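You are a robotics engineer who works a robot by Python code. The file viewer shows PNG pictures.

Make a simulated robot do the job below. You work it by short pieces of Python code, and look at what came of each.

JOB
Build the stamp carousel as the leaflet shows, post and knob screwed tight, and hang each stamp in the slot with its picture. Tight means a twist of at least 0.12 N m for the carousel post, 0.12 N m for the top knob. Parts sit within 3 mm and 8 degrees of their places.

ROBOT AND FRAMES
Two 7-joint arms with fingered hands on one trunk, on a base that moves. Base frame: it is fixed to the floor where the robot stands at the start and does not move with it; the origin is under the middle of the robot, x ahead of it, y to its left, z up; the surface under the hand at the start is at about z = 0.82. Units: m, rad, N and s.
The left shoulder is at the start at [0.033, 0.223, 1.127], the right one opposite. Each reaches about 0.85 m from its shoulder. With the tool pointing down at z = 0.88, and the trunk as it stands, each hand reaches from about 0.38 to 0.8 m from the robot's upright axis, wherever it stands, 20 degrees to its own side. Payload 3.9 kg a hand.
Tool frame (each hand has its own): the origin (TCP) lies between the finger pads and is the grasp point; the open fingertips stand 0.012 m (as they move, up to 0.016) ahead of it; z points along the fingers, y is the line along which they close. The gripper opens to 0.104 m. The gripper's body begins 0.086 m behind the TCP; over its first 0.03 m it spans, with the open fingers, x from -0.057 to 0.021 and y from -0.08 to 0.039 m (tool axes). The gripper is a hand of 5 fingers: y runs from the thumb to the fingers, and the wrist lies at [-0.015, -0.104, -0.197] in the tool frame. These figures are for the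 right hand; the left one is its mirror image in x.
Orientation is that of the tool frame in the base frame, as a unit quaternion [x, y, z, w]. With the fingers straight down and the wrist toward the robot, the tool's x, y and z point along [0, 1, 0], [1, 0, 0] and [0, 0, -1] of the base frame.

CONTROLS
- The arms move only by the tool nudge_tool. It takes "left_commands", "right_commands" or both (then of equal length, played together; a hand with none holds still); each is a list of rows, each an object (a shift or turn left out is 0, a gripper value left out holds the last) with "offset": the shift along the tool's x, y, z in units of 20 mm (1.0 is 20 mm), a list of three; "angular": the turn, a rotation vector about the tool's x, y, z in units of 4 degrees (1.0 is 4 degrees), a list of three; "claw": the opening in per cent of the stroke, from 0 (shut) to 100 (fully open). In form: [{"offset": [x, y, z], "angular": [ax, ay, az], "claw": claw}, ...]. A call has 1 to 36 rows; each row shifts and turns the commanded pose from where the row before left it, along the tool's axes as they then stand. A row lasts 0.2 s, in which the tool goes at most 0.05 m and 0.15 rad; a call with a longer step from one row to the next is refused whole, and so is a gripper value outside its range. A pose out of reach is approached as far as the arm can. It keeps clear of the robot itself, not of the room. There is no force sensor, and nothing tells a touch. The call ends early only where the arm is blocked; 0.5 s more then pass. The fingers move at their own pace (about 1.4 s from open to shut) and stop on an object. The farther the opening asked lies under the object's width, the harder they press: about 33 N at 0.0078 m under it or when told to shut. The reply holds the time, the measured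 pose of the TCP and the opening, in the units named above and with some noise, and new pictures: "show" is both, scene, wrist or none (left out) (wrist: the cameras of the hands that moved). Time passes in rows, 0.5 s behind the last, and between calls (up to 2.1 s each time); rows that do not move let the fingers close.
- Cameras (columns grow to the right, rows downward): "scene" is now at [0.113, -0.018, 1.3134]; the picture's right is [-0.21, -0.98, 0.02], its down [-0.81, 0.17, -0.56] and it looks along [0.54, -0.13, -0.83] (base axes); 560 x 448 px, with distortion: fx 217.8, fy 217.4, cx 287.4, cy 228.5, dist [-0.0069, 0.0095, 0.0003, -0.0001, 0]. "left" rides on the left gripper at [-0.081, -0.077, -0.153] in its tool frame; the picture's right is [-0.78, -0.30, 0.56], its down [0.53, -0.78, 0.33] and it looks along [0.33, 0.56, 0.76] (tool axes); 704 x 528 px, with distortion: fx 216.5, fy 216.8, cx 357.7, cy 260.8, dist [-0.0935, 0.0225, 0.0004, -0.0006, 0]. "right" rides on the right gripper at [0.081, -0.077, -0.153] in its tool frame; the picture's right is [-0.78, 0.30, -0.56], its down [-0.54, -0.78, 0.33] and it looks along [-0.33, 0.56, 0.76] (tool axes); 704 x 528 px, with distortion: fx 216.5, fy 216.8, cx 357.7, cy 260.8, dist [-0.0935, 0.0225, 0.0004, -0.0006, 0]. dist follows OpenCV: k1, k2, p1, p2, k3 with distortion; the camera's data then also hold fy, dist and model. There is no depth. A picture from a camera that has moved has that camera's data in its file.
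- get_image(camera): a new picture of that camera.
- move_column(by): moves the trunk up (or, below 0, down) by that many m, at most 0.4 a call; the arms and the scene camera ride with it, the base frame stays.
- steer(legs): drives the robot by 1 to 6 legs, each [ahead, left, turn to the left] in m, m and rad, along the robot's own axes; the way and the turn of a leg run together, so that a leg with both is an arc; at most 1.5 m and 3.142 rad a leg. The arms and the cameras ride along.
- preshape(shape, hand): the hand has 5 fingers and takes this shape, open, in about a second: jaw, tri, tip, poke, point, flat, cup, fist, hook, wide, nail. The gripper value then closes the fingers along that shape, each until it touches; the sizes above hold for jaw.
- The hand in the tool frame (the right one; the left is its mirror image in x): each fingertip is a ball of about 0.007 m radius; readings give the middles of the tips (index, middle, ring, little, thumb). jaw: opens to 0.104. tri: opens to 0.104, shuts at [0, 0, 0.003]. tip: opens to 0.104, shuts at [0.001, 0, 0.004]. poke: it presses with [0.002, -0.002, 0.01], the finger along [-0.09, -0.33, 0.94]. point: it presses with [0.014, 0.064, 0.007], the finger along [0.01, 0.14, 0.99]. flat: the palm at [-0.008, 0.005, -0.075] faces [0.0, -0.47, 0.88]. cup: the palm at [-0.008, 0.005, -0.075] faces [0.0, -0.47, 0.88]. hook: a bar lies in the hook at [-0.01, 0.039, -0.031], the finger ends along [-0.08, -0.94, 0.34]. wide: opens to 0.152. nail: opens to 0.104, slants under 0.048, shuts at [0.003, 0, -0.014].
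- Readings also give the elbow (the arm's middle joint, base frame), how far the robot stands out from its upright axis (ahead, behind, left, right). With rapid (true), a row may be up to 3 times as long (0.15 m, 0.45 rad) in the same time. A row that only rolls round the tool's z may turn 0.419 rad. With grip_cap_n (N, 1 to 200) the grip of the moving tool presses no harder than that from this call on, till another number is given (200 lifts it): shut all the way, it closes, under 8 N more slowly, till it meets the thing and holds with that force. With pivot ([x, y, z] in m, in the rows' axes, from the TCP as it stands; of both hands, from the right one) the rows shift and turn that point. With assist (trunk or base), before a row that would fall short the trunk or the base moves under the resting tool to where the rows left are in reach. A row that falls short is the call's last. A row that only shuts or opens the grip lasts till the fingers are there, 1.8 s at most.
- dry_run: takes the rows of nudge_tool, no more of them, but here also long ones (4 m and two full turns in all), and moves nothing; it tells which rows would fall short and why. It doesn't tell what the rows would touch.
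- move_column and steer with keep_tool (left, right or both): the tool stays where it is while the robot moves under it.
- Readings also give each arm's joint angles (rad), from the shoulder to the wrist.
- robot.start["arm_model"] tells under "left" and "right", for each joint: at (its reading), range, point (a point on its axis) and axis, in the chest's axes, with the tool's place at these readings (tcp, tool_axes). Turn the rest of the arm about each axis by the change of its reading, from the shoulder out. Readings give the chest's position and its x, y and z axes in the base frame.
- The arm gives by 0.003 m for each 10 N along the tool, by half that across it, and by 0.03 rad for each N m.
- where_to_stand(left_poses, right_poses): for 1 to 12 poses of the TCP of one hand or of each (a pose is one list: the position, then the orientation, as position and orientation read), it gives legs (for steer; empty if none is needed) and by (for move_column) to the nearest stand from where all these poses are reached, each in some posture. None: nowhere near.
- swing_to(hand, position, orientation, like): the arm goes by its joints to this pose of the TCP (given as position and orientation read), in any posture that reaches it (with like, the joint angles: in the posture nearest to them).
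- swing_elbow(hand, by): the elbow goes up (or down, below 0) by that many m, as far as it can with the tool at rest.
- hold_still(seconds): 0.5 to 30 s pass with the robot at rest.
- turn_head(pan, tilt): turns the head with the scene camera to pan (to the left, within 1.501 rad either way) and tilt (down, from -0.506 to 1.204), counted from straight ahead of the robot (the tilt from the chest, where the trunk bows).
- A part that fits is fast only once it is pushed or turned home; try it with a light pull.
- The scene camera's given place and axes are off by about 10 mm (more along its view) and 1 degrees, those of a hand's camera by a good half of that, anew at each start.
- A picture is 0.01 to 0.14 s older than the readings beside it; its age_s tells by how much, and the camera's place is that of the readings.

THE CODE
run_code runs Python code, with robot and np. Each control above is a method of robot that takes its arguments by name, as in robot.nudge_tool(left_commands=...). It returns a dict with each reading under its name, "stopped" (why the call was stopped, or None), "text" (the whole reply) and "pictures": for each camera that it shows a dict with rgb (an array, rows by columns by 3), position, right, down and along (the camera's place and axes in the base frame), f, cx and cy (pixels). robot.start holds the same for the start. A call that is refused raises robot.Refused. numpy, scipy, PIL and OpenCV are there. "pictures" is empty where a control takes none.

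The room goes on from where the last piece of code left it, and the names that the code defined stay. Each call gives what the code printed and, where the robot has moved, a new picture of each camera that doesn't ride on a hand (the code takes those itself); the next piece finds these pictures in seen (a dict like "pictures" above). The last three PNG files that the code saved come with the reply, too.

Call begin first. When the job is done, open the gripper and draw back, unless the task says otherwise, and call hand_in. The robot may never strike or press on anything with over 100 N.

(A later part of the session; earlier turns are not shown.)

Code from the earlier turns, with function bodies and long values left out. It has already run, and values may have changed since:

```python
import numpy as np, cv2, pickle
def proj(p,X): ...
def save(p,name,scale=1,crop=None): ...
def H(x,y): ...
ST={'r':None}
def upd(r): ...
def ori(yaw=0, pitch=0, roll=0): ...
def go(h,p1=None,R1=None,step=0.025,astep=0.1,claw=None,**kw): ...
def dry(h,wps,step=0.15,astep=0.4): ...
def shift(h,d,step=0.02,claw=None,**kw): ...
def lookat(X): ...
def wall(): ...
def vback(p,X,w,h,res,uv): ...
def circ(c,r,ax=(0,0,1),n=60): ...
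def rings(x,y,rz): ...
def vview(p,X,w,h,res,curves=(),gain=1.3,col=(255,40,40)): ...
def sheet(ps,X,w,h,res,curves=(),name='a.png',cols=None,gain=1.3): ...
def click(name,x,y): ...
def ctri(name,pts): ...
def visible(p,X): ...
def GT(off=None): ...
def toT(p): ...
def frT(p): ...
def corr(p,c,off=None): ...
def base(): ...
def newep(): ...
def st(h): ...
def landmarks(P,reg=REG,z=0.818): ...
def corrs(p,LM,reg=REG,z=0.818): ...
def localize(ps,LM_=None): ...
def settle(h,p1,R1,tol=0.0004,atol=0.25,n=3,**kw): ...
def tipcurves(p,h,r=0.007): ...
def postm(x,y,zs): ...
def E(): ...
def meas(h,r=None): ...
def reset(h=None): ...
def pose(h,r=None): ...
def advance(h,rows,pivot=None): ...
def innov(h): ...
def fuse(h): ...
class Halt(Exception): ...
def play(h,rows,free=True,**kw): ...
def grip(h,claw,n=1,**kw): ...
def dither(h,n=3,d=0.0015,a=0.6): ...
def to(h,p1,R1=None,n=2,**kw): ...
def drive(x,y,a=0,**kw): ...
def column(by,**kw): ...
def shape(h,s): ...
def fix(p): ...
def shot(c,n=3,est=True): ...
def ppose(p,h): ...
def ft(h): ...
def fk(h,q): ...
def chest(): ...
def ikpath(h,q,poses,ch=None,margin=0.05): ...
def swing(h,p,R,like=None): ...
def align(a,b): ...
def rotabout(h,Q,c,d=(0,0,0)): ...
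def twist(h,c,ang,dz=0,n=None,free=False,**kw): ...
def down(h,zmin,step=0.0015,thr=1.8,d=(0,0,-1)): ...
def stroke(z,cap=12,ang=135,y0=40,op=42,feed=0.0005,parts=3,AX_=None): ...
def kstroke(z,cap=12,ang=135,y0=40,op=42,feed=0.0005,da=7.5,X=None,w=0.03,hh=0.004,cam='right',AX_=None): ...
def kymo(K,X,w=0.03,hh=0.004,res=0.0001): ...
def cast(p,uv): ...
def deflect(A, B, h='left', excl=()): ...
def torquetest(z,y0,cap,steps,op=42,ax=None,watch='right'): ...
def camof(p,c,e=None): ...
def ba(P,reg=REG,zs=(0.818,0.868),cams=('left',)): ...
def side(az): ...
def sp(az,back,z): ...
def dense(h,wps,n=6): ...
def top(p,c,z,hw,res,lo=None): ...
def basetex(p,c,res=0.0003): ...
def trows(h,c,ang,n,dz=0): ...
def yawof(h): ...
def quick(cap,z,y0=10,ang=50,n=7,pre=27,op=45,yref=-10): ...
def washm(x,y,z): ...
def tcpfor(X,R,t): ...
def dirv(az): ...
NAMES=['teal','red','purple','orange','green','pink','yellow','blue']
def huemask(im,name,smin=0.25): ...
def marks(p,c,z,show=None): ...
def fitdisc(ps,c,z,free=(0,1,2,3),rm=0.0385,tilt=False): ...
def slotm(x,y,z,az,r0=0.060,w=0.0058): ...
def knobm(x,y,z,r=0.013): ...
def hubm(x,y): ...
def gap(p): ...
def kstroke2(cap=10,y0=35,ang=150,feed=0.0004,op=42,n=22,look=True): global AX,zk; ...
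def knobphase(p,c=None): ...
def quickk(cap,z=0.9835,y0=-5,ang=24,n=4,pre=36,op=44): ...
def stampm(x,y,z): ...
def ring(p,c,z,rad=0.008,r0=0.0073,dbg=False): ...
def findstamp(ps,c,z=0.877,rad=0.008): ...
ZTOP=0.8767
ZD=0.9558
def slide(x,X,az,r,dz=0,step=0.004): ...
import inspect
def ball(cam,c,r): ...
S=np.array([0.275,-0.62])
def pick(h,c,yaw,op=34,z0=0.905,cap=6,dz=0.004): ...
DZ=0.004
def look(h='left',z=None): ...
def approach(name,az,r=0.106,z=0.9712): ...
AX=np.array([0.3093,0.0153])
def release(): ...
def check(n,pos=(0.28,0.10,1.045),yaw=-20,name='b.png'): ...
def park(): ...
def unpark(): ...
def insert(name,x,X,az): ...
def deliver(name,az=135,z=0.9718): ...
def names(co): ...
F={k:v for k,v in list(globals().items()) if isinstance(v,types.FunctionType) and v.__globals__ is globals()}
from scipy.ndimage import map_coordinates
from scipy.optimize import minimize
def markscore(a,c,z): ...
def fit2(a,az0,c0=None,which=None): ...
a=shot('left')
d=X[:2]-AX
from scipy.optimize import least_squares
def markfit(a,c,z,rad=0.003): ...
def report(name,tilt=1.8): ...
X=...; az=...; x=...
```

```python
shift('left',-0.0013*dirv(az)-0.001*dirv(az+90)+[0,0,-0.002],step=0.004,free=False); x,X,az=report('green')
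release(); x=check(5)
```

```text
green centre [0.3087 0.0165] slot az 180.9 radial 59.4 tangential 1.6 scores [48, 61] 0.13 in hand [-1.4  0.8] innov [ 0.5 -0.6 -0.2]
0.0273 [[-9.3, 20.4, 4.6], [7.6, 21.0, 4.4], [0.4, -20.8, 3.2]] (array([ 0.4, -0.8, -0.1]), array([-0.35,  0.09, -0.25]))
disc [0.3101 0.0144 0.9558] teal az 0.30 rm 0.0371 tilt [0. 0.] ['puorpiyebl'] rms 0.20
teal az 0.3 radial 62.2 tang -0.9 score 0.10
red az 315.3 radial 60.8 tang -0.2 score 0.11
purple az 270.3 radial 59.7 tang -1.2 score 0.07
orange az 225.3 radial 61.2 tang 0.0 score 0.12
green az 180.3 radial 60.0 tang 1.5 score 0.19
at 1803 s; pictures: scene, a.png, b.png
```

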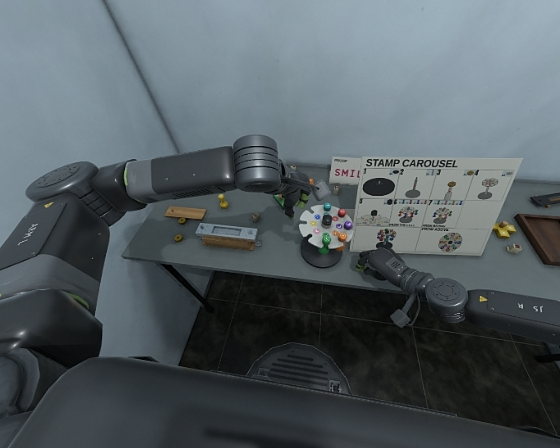

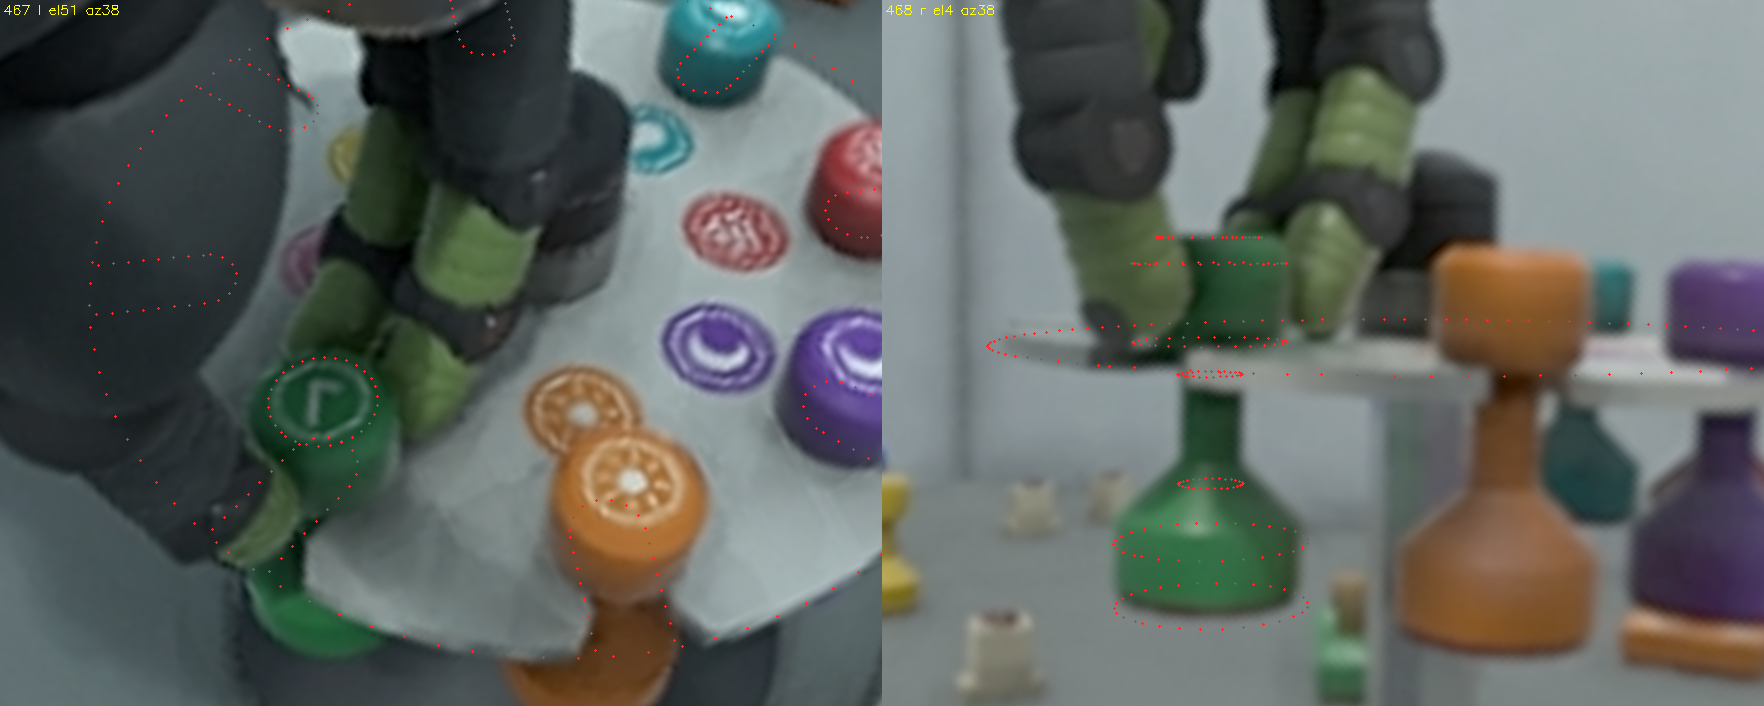

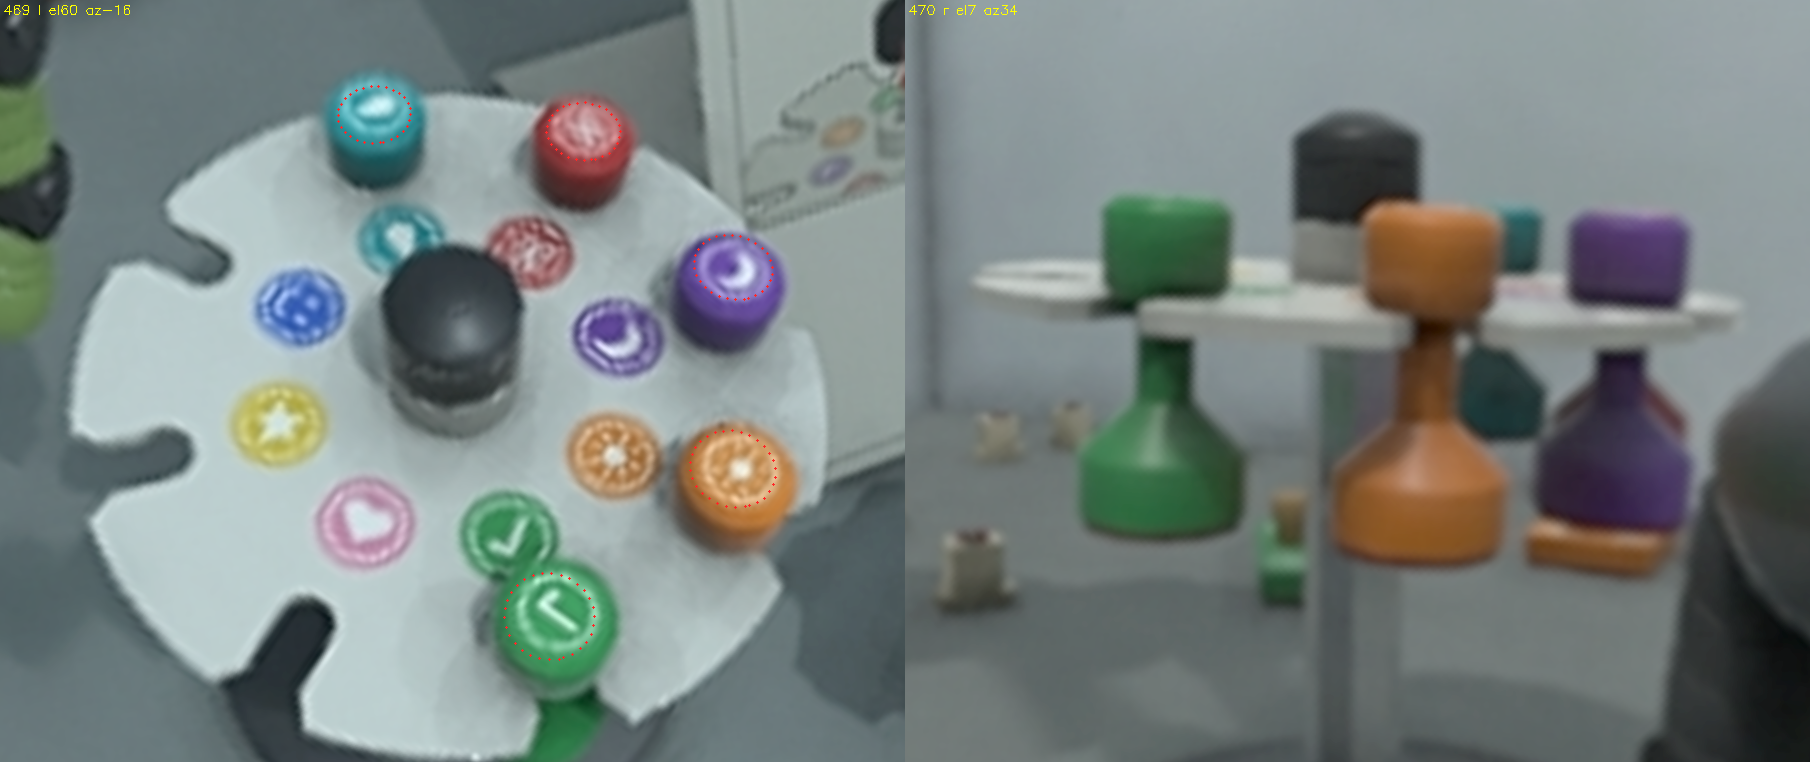

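```python
go('left',(0.17,0.22,1.10),ori(-45),step=0.025); go('left',(0.12,0.27,1.14),ori(-45),step=0.025); print(wall())
park(); drive(-0.15,-0.52,0)
go('right',(0.26,-0.76,1.0),ori(40),step=0.02,claw=32); print(innov('right'))
drive(-0.01,-0.52,20)
lookat((0.6,-0.55,0.9))
PK=np.array([0.645,-0.479])
print(pose('right')[0],yawof('right'),pose('left')[0])
for yw in (70,80):
    print(dry('right',[((0.50,-0.70,0.97),ori(60)),((0.62,-0.64,0.94),ori(yw)),(np.r_[PK,0.93],ori(yw)),(np.r_[PK,0.872],ori(yw))]))
```

```text
0.659
base [-0.1522 -0.5176  0.193 ] out [0.335, 0.321, 0.617, 0.603]
(array([ 0. ,  0.3, -0.1]), array([ 0.  , -0.  , -0.01]))
base [-0.0083 -0.5211 20.0173] out [0.466, 0.321, 0.618, 0.512]
[ 0.4584 -0.6078  0.9995] 59.817918818903145 [ 0.1672 -0.2102  1.1399]
right hand would fall short: row 3, 4, 5 (row 3: joint 1, 2 at its end (1 is at the shoulder); short by 0.08 m and 0.0 rad; another posture of the arm reaches the last pose; with assist the robot looks for a place from which the rows are in reach)
right fingertips at the last pose, as now bent (base frame): [[0.456, -0.642, 0.869], [0.47, -0.653, 0.869], [0.462, -0.687, 0.928], [0.47, -0.695, 0.935], [0.431, -0.685, 0.87]]
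right hand would fall short: row 2, 3, 4, 5 (row 2: joint 1, 2 at its end (1 is at the shoulder); short by 0.013 m and 0.035 rad; another posture of the arm reaches the last pose; with assist the robot looks for a place from which the rows are in reach)
right fingertips at the last pose, as now bent (base frame): [[0.451, -0.641, 0.869], [0.467, -0.649, 0.869], [0.465, -0.684, 0.928], [0.474, -0.691, 0.935], [0.435, -0.688, 0.87]]
at 1823 s; pictures: scene
```

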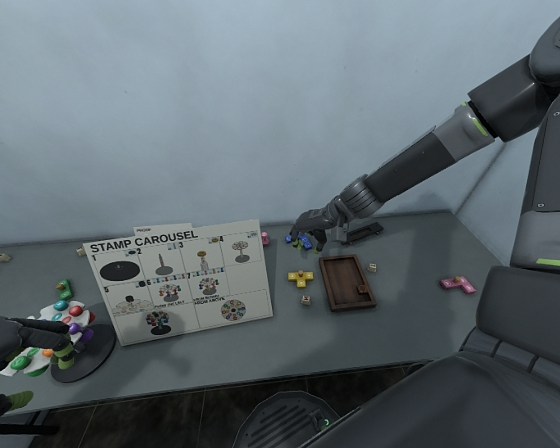

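```python
st('right'); st('left')
am=robot.start['arm_model']['right']
print({k:(v if k!='joints' else None) for k,v in am.items()} if isinstance(am,dict) else am)
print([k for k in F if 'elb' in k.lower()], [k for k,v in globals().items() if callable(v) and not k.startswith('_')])
```

```text
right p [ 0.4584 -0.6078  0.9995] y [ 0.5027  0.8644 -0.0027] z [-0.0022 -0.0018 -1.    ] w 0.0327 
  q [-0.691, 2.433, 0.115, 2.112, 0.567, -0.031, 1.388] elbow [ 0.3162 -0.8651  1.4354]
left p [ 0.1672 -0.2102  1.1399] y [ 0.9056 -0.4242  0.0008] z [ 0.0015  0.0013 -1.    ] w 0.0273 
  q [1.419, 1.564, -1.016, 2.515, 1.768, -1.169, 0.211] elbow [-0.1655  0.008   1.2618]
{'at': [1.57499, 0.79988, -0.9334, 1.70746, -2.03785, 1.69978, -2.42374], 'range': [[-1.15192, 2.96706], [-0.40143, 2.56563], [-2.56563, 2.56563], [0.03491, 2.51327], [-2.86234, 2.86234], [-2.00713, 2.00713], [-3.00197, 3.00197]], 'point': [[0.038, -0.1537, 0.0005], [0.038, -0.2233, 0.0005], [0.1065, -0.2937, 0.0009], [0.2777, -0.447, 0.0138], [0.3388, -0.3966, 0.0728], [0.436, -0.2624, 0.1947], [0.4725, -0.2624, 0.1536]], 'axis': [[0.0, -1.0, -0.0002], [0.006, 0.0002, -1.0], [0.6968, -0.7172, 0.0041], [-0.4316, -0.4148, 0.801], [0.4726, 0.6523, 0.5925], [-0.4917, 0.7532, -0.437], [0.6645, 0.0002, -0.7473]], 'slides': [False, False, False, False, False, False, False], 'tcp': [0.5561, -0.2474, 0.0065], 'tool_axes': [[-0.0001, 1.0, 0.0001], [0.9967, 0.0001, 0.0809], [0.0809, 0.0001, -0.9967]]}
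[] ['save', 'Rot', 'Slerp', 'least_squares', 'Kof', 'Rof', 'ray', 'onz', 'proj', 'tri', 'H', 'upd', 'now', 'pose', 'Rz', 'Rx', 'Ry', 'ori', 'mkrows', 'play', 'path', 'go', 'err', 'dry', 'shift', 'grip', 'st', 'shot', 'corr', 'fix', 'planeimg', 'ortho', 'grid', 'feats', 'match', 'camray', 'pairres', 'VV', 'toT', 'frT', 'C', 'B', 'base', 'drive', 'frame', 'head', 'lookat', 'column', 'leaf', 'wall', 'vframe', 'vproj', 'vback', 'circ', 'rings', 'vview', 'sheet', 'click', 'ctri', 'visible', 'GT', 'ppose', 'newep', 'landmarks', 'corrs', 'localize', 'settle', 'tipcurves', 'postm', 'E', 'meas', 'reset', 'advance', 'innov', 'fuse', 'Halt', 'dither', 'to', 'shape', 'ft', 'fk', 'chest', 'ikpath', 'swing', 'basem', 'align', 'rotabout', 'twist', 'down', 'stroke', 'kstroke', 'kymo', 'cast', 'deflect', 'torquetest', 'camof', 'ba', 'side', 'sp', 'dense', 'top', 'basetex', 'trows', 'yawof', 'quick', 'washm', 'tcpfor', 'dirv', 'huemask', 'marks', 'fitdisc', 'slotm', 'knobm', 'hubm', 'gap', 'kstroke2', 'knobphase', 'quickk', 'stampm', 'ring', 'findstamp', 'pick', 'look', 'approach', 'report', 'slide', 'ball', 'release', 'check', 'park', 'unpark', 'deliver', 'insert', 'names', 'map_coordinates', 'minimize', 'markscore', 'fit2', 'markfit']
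at 1823 s; pictures: none, as the robot has not moved
```

```python
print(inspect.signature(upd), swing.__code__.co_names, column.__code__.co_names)
r_=robot.swing_elbow(hand='right',by=-0.22); upd(r_); print(r_['stopped']); print(innov('right')); reset('right'); st('right'); print(ST['r']['stands out'])
for yw in (70,80):
    print(dry('right',[((0.50,-0.70,0.97),ori(60)),((0.62,-0.64,0.94),ori(yw)),(np.r_[PK,0.93],ori(yw)),(np.r_[PK,0.872],ori(yw))]))
```

```text
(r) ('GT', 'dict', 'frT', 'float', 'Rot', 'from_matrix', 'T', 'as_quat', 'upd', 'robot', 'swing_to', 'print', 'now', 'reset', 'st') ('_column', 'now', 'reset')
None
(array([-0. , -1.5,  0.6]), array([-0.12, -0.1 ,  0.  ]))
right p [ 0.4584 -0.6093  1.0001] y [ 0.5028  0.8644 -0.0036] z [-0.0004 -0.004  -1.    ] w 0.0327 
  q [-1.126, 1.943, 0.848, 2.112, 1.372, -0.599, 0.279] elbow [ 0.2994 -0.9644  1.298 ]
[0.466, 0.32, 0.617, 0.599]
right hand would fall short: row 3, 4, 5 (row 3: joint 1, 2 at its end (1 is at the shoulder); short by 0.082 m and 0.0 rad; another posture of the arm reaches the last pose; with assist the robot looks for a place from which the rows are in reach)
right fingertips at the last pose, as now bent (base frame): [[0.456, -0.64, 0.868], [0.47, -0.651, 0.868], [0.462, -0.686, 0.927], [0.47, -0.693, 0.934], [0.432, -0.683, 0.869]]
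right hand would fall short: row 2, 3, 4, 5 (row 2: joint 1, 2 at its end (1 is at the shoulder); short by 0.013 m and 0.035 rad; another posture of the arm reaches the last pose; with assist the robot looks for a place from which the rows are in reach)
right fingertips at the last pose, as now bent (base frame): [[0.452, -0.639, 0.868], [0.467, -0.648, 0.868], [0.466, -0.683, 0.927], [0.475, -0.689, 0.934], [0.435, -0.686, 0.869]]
at 1825 s; pictures: scene
```

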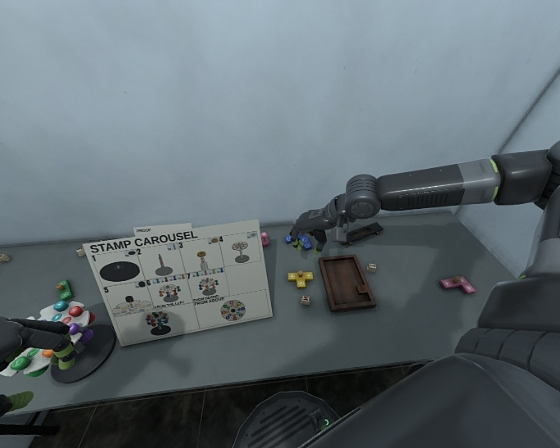

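```python
go('right',(0.36,-0.80,1.13),ori(45),step=0.02); st('right')
swing('right',np.array([0.40,-0.78,1.13]),ori(45),like=[1.4,1.1,-1.4,2.2,1.2,-1.0,0.6]); print(ST['r']['stands out'])
for yw in (70,80):
    print(dry('right',[((0.50,-0.70,0.97),ori(60)),((0.62,-0.64,0.94),ori(yw)),(np.r_[PK,0.93],ori(yw)),(np.r_[PK,0.872],ori(yw))]))
```

```text
right p [ 0.3616 -0.7976  1.1291] y [ 0.7076  0.7066 -0.0014] z [-0.0025  0.0006 -1.    ] w 0.0323 
  q [-0.606, 1.091, 1.22, 2.354, 1.681, -1.585, -0.012] elbow [ 0.1155 -1.0302  1.1415]
right p [ 0.4006 -0.7804  1.1302] y [0.7079 0.7063 0.0034] z [ 0.0009  0.0039 -1.    ] w 0.0323 
  q [1.485, 1.89, -1.237, 2.274, 1.778, -1.098, -0.031] elbow [ 0.1079 -1.0499  1.2717]
[0.357, 0.318, 0.617, 0.607]
every row is in reach
right fingertips at the last pose, as now bent (base frame): [[0.454, -0.641, 0.866], [0.468, -0.653, 0.866], [0.46, -0.687, 0.925], [0.468, -0.694, 0.933], [0.429, -0.685, 0.868]]
every row is in reach
right fingertips at the last pose, as now bent (base frame): [[0.449, -0.64, 0.866], [0.465, -0.649, 0.866], [0.464, -0.684, 0.925], [0.473, -0.69, 0.932], [0.433, -0.687, 0.868]]
at 1834 s; pictures: scene
```

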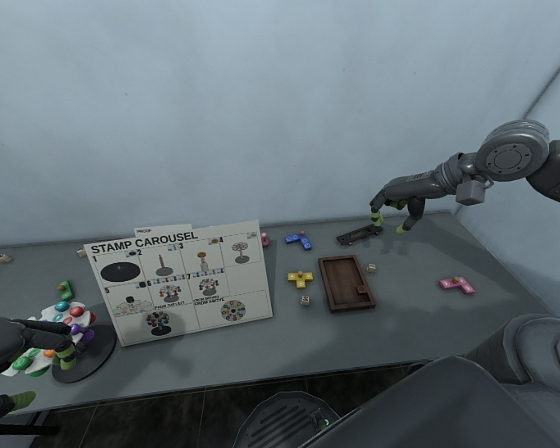

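```python
go('right',(0.50,-0.72,0.99),ori(60),step=0.02); go('right',(0.62,-0.65,0.94),ori(80),step=0.015)
go('right',(0.64,-0.58,0.935),ori(80),step=0.012); st('right'); print(innov('right'))
a=shot('right'); s=shot('scene')
X=findstamp([a],PK,ZTOP,0.012)
save(cv2.resize(a['rgb'],None,fx=2,fy=2,interpolation=cv2.INTER_CUBIC),'a.png')
sheet([a,s],X-[0,0,0.02],0.1,0.1,0.0002,stampm(*X),name='b.png')
save(vview(s,np.array([0.55,-0.55,1.02]),0.45,0.35,0.0005,[],1.3),'c.png')
```

```text
right p [ 0.64   -0.5802  0.9351] y [ 0.1748  0.9846 -0.0011] z [-0.0014 -0.0009 -1.    ] w 0.0323 
  q [1.292, 0.749, -1.429, 1.009, 1.958, -1.0, -0.986] elbow [ 0.3787 -0.8359  1.1809]
(array([ 0. , -0.3,  0.1]), array([-0.08,  0.14, -0.11]))
rings [([0.6426, -0.484], 0.044)]
at 1842 s; pictures: scene, a.png, b.png, c.png
```

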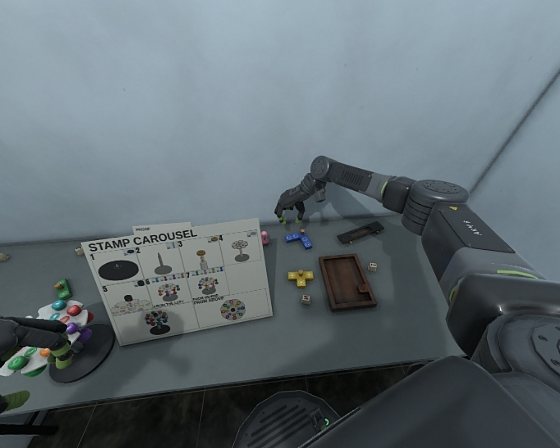

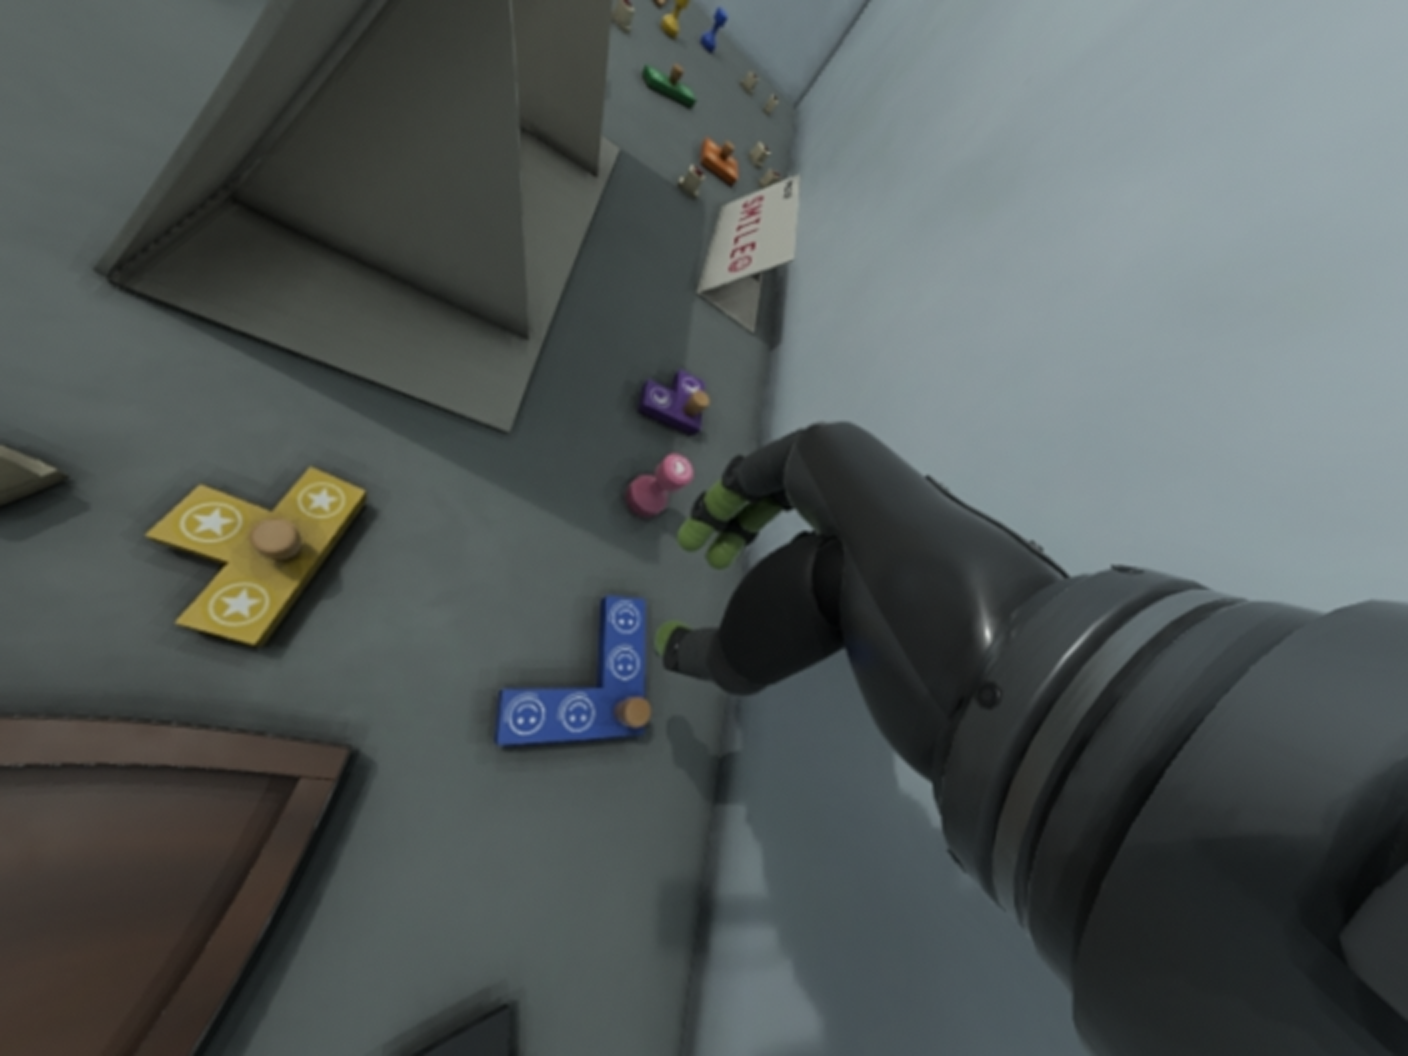

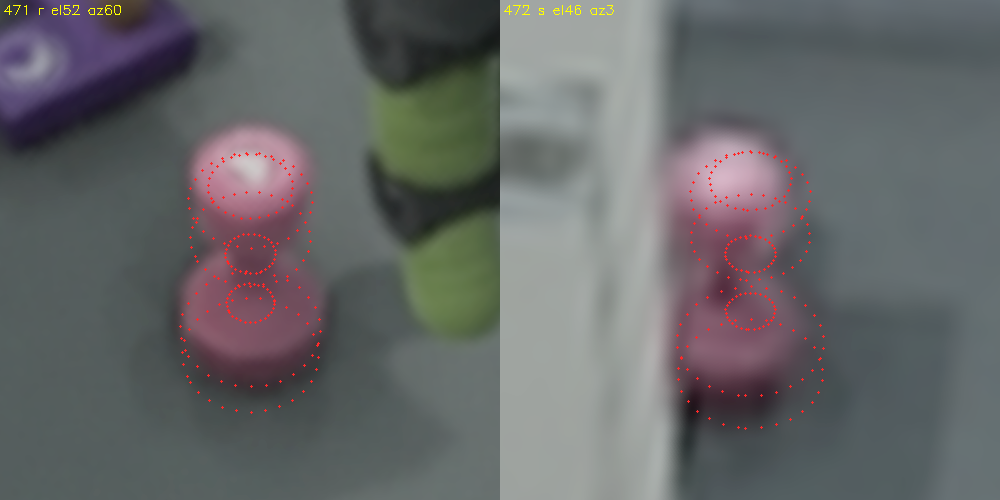

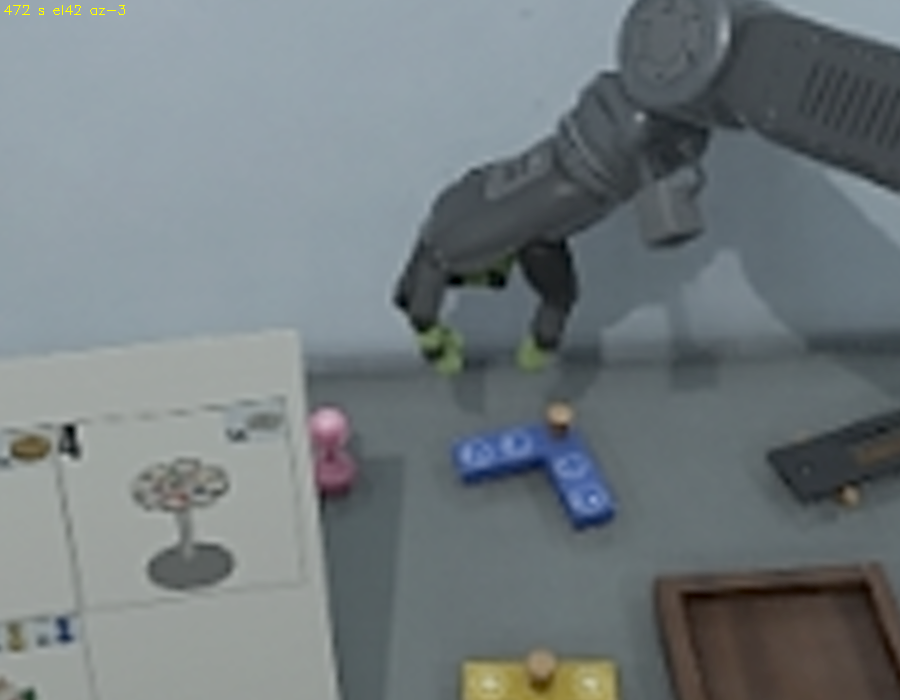

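```python
c=np.array([0.6455,-0.479]); R=ori(80)
go('right',np.r_[c+[0,-0.03],0.91],R,step=0.01); print(innov('right'))
to('right',np.r_[c,0.892],R,n=2,step=0.006); print(innov('right'))
a=shot('right'); s=shot('scene'); X=findstamp([a],c,ZTOP,0.003); st('right')
sheet([a],X-[0,0,0.01],0.09,0.1,0.00014,stampm(*X),name='b.png')
save(vview(s,np.array([0.55,-0.52,1.0]),0.45,0.35,0.0005,[],1.3),'c.png')
```

```text
(array([0.1, 1.2, 0.7]), array([-0.25,  0.21, -0.18]))
(array([-0.3, -1.1,  0. ]), array([-0.21, -0.25,  0.43]))
rings [([0.6461, -0.4769], 0.064)]
right p [ 0.6455 -0.479   0.892 ] y [ 0.1736  0.9848 -0.    ] z [ 0.  0. -1.] w 0.0323 
  q [1.264, 0.452, -1.456, 0.74, 1.937, -0.927, -1.0] elbow [ 0.3923 -0.7454  1.1567]
at 1850 s; pictures: scene, b.png, c.png
```

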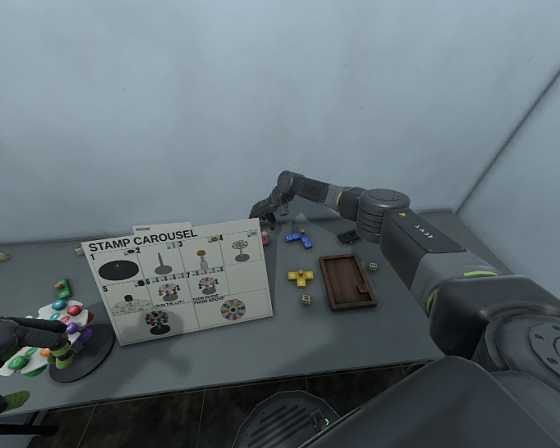

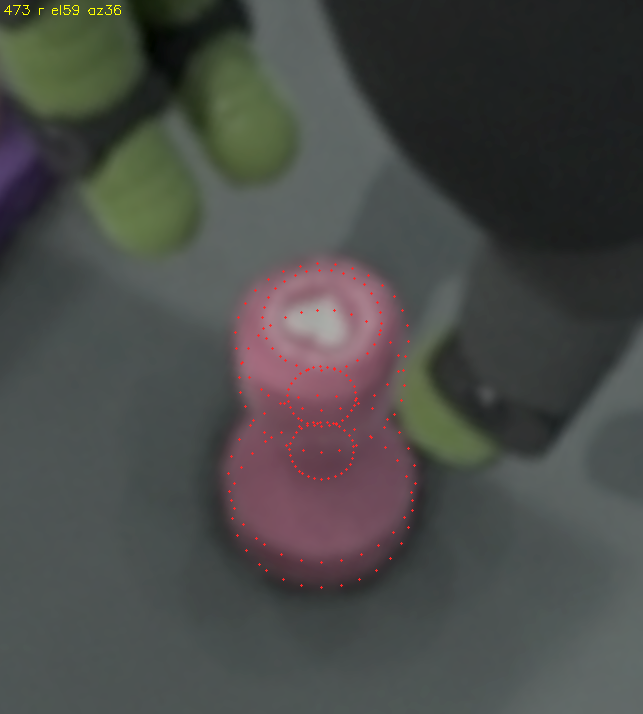

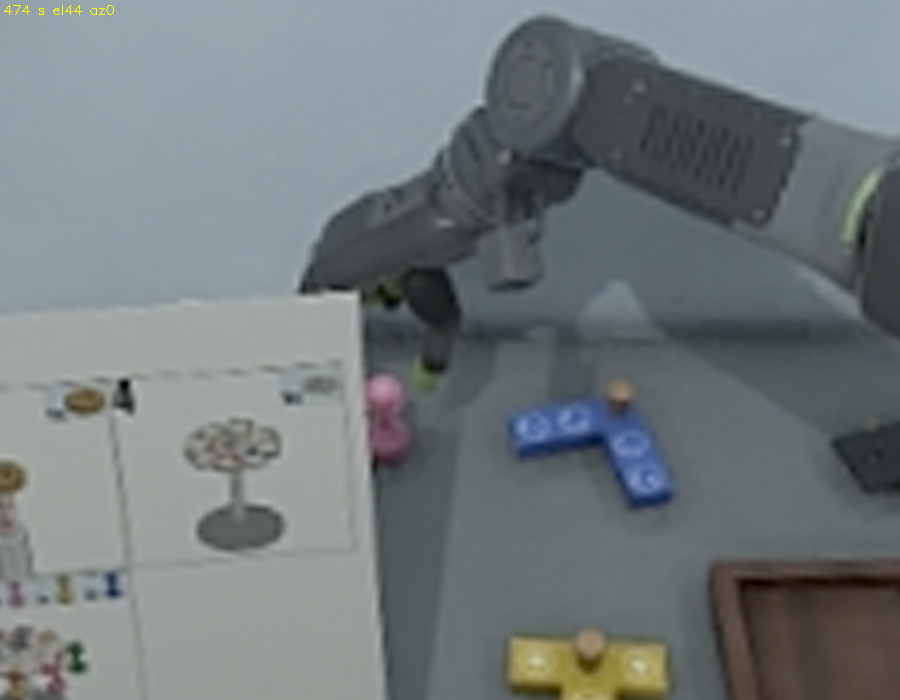

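```python
c=np.array([0.6457,-0.478])
go('right',np.r_[c,ZTOP-0.005],R,step=0.005,free=False); print(innov('right'))
a=shot('right')
grip('right',0,grip_cap_n=6); ft('right')
shift('right',(0,-0.003,0.02),step=0.005); b=shot('right'); ft('right')
p,R_=pose('right'); X,sc=ring(b,p+R_@np.array([0,0.003,0]),p[2]+0.005,0.003); print('in hand',(R_.T@(X-p)*1000).round(1),round(sc,3))
sheet([a,b],np.r_[c,0.875],0.08,0.10,0.00016,stampm(*X),gain=1.3,name='c.png')
if 0.011<H('right')['w']<0.02 if False else True:
    go('right',(0.64,-0.52,0.945),R,step=0.01); go('right',(0.60,-0.66,0.96),ori(70),step=0.015); ft('right')
```

```text
(array([ 0.8, -0.7,  0.5]), array([-0.21, -0.25,  0.32]))
0.0152 [[9.3, 14.8, 4.1], [-8.6, 14.5, 3.8], [-0.2, -16.2, 3.1]] (array([ 0.7, -0.6,  0.5]), array([-0.21, -0.25,  0.43]))
0.0152 [[9.3, 14.8, 4.1], [-8.6, 14.5, 3.8], [-0.2, -16.2, 3.1]] (array([-0.8, -0.4, -0.6]), array([-0.21, -0.25,  0.43]))
in hand [ 0.2  3.7 -5. ] 0.088
0.0152 [[9.3, 14.8, 4.1], [-8.6, 14.5, 3.8], [-0.2, -16.2, 3.1]] (array([ 1. , -0. , -0.7]), array([-0.  , -0.07, -0.  ]))
at 1859 s; pictures: scene, c.png
```

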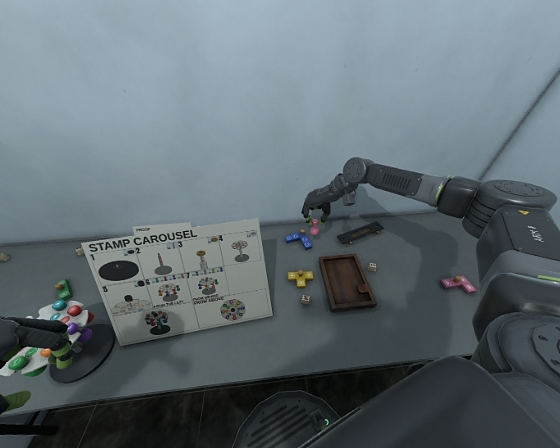

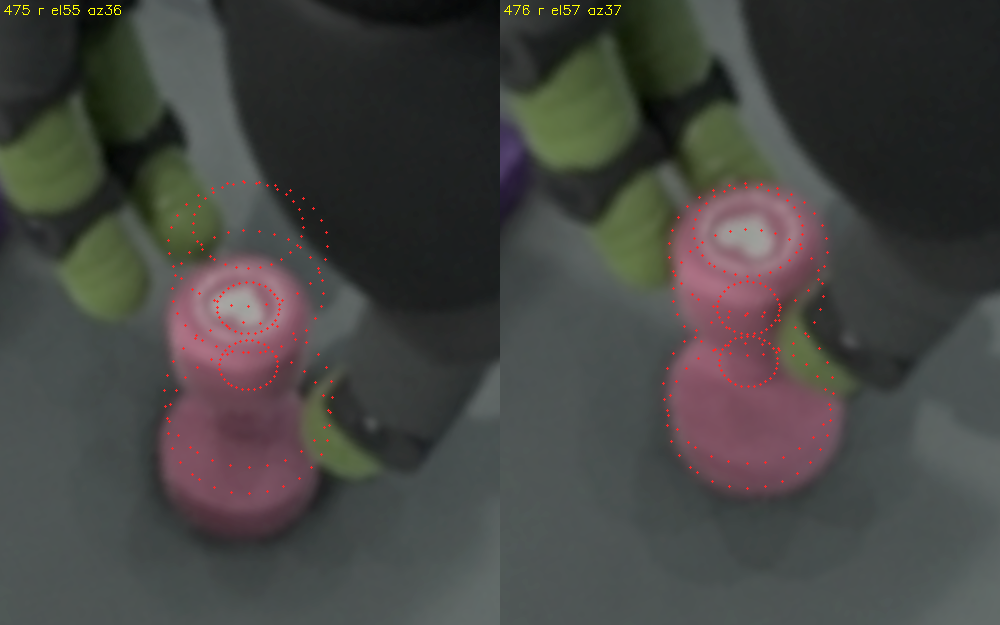

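```python
go('right',(0.52,-0.62,0.97),ori(60),step=0.015)
drive(-0.15,-0.55,0); ft('right')
go('right',np.r_[S,0.95],ori(40),step=0.02)
to('right',np.r_[S,0.885],ori(40),n=2,step=0.012); ft('right')
a=shot('right'); l=shot('left')
p,R_=pose('right'); X,sc=ring(a,p+R_@np.array([0,0.003,0]),p[2]+0.005,0.003); print('in hand',(R_.T@(X-p)*1000).round(1),round(sc,3))
sheet([a,l],np.r_[S,0.865],0.12,0.14,0.00022,stampm(*X),gain=1.3,name='c.png')
```

```text
base [-0.1502 -0.5485 -0.0935] out [0.518, 0.325, 0.617, 0.589]
0.0154 [[9.3, 14.8, 4.1], [-8.6, 14.5, 3.8], [-1.1, -16.5, 3.7]] (array([0., 0., 0.]), array([0., 0., 0.]))
0.0153 [[9.3, 14.8, 4.1], [-9.5, 13.0, 4.1], [-0.2, -16.7, 3.2]] (array([0.1, 1.1, 0. ]), array([-0.03, -0.11,  0.07]))
in hand [ 0.2  3.2 -5. ] 0.088
at 1873 s; pictures: scene, c.png
```

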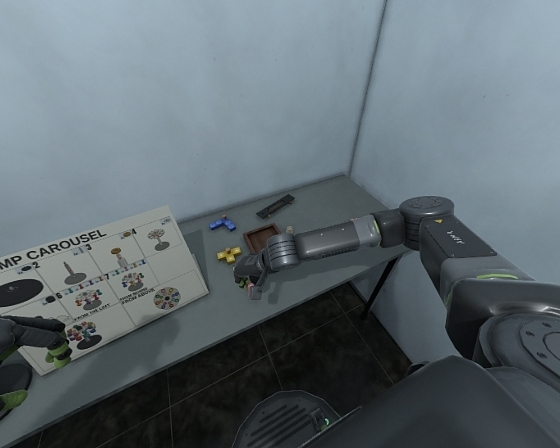

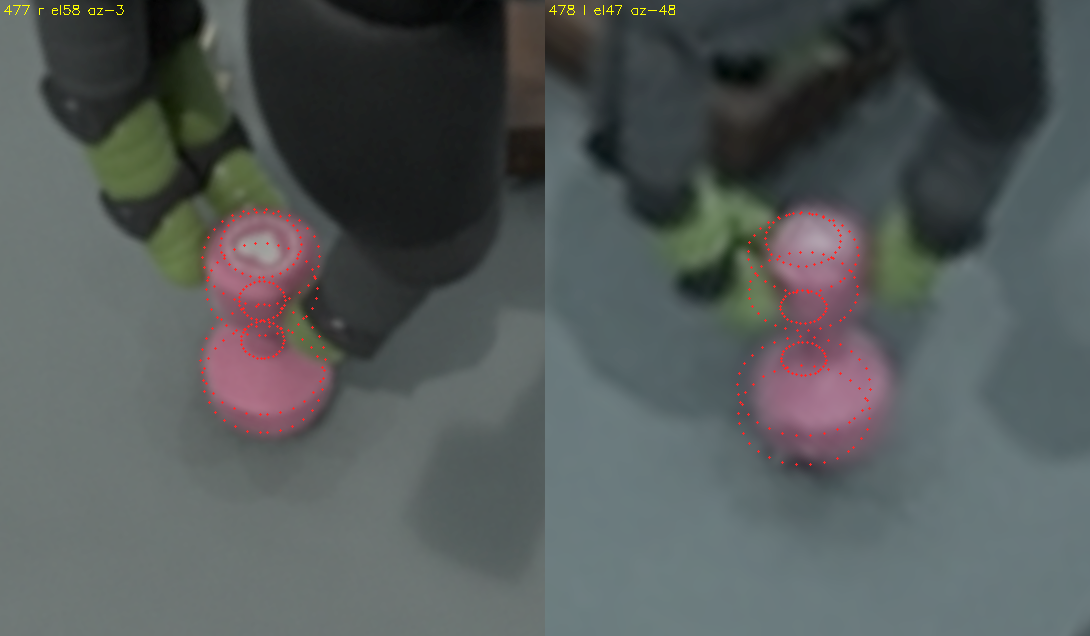

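```python
go('right',np.r_[S,0.876],ori(40),step=0.005,free=False); print(innov('right'))
go('right',np.r_[S,0.8712],ori(40),step=0.002,free=False); print(innov('right'))
grip('right',31); ft('right')
shift('right',(0,0,0.04),step=0.006,free=False); b=shot('right')
go('right',(0.24,-0.80,1.0),ori(30),step=0.02)
go('left',(0.22,-0.50,1.05),ori(-50),step=0.025,claw=34); go('left',np.r_[S,0.95],ori(-50),step=0.02)
to('left',np.r_[S,0.892],ori(-50),n=2,step=0.012); a=shot('left'); X=findstamp([a],S,ZTOP,0.004); st('left')
sheet([b,a],np.r_[S,0.865],0.09,0.11,0.00016,stampm(*X),gain=1.3,name='c.png')
```

```text
(array([-1. , -0.8,  0. ]), array([-0.03, -0.11,  0.07]))
(array([ 0.1, -0.8, -1.7]), array([-0.03, -0.11,  0.07]))
0.0314 [[9.2, 23.1, 3.6], [-9.4, 23.2, 3.8], [0.2, -24.4, 3.4]] (array([ 0.3, -0.9, -1.7]), array([-0.03, -0.11,  0.07]))
rings [([0.2747, -0.6195], 0.061)]
left p [ 0.275 -0.62   0.892] y [ 0.6428 -0.766  -0.    ] z [-0. -0. -1.] w 0.0353 
  q [1.108, 0.349, -1.506, 1.73, 0.766, -0.984, 0.618] elbow [ 0.1431 -0.2336  1.1052]
at 1891 s; pictures: scene, c.png
```

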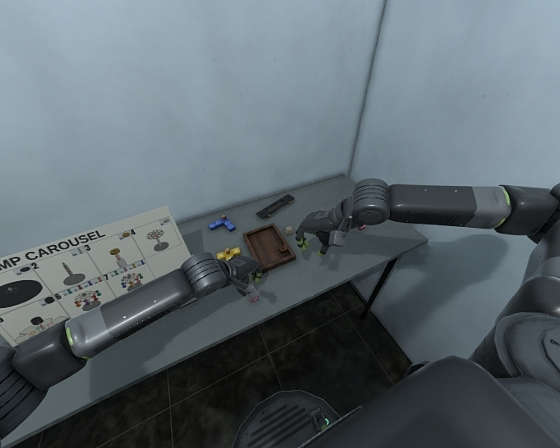

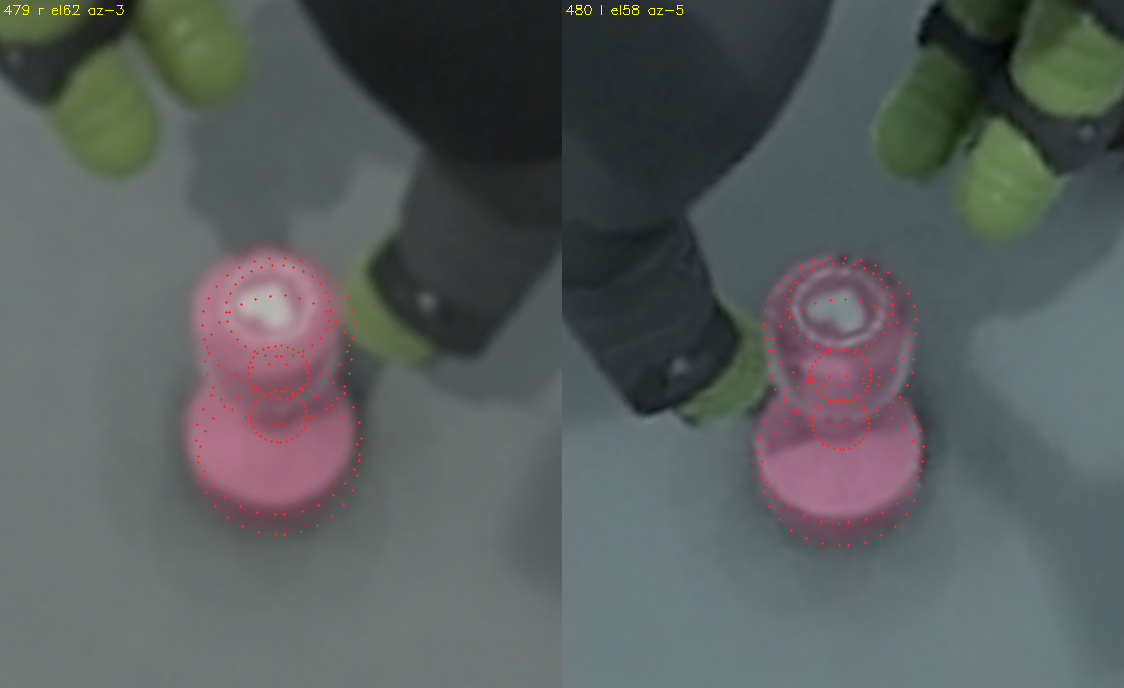

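```python
c=X[:2]; R=ori(-50)
go('left',np.r_[c,ZTOP-DZ],R,step=0.005,free=False); print('innov',innov('left'))
grip('left',0,grip_cap_n=6); ft('left'); shift('left',(0,0,0.02),step=0.005); b=shot('left')
p,R_=pose('left'); X,sc=ring(b,p,p[2]+DZ,0.003); print('in hand',(R_.T@(X-p)*1000).round(1),round(sc,3))
sheet([b],np.r_[c,0.885],0.09,0.11,0.00016,stampm(*X),gain=1.3,name='c.png')
go('left',(0.26,-0.60,1.0),ori(-50),step=0.015)
go('left',(0.17,-0.37,1.06),ori(-45),step=0.02); ft('left'); st('left')
go('right',(0.18,-0.79,1.0),ori(45,25),step=0.02,claw=0); st('right')
drive(-0.15,0.036,0); lookat((0.35,0.1,0.85)); unpark()
go('left',(0.215,0.11,1.05),ori(-45),step=0.02)
approach('pink',135.3,z=0.9728); x,X,az=report('pink')
```

```text
innov (array([ 0.4, -0.3, -0.1]), array([-0.1 , -0.06, -0.1 ]))
0.0176 [[-8.8, 14.1, 3.0], [9.1, 13.6, 4.1], [-0.1, -17.1, 3.6]] (array([ 0.4, -0.5,  0.2]), array([-0.1 , -0.06, -0.1 ]))
in hand [ 0.6  0.7 -4. ] 0.105
0.0145 [[-8.8, 14.1, 3.0], [9.2, 12.5, 4.7], [-0.1, -17.1, 3.6]] (array([-0.5,  0.2,  0.5]), array([0.02, 0.08, 0.14]))
left p [ 0.1688 -0.3695  1.0612] y [ 0.7087 -0.7055 -0.0012] z [-0.0014  0.0003 -1.    ] w 0.0145 
  q [1.318, 1.299, -1.236, 2.466, 1.339, -1.084, 0.435] elbow [-0.0326 -0.0162  1.226 ]
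right p [ 0.18   -0.791   0.9997] y [0.645  0.6384 0.4199] z [ 0.2968  0.2971 -0.9076] w 0.0 
  q [1.21, 1.669, -1.693, 2.356, 1.496, -0.133, -0.271] elbow [-0.155  -1.0999  1.2521]
base [-0.1498  0.0333  0.0784] out [0.378, 0.328, 0.6, 0.619]
pink centre [0.3093 0.0155] slot az 136.5 radial 105.9 tangential -2.2 scores [48, 44] 0.11 in hand [ 0.1 -0. ] innov [-0.2  0.1 -0.6]
at 1924 s; pictures: scene, c.png, a.png
```

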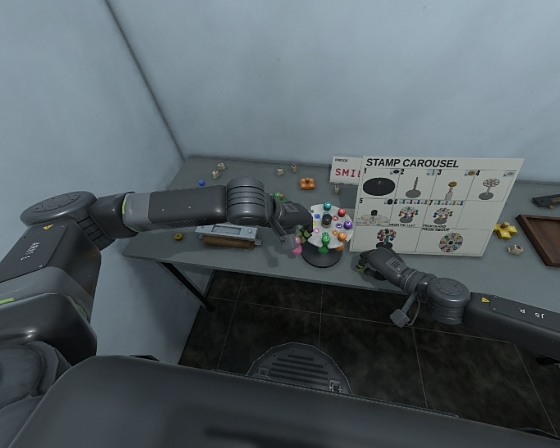

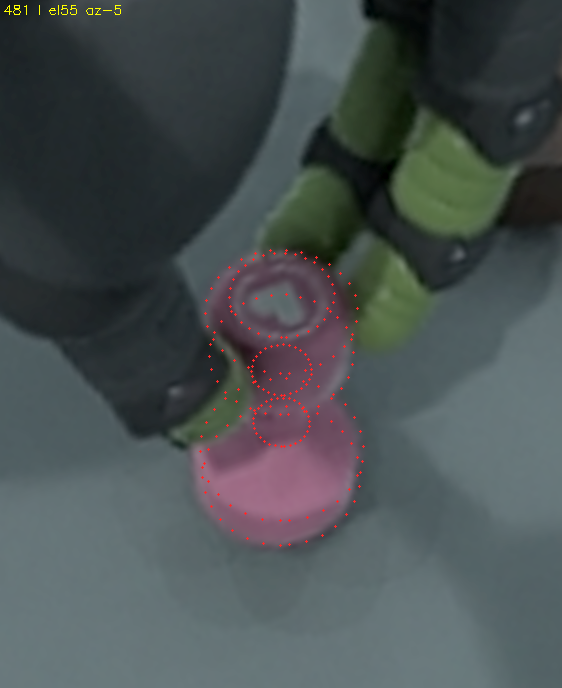

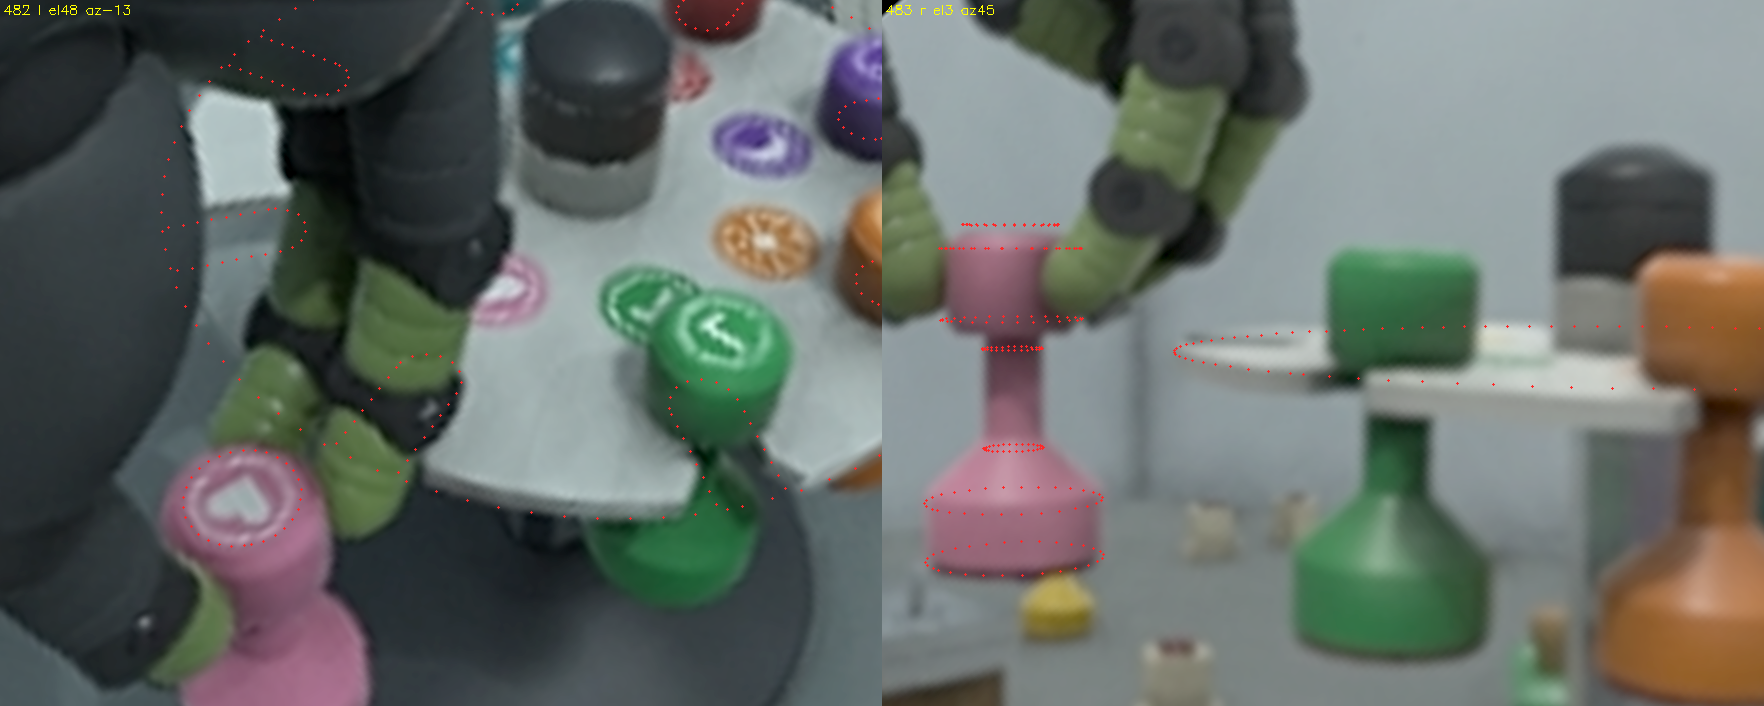

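```python
shift('left',(0,0,0.0015),step=0.004,free=False)
x,X,az=insert('pink',x,X,az)
if abs((X-x[:3])@dirv(az)-0.0603)<0.002:
    twist('left',AX,180.5-az); x,X,az=report('pink')
```

```text
pink centre [0.3093 0.016 ] slot az 136.7 radial 89.6 tangential 0.1 scores [48, 42] 0.11 in hand [0.1 0. ] innov [-1.4 -0.8 -0.5]
pink centre [0.31   0.0155] slot az 135.7 radial 72.9 tangential 1.6 scores [51, 37] 0.1 in hand [-0.1 -0. ] innov [-0.3 -0.6 -0.2]
pink centre [0.3101 0.0153] slot az 136.4 radial 59.5 tangential -1.2 scores [50, 44] 0.09 in hand [0.3 1.3] innov [-0.6 -1.3 -0.3]
pink centre [0.3094 0.0167] slot az 180.1 radial 58.7 tangential -0.5 scores [59, 51] 0.12 in hand [0.8 1.5] innov [-0.7 -1.2 -0.7]
at 1931 s; pictures: scene, a.png
```

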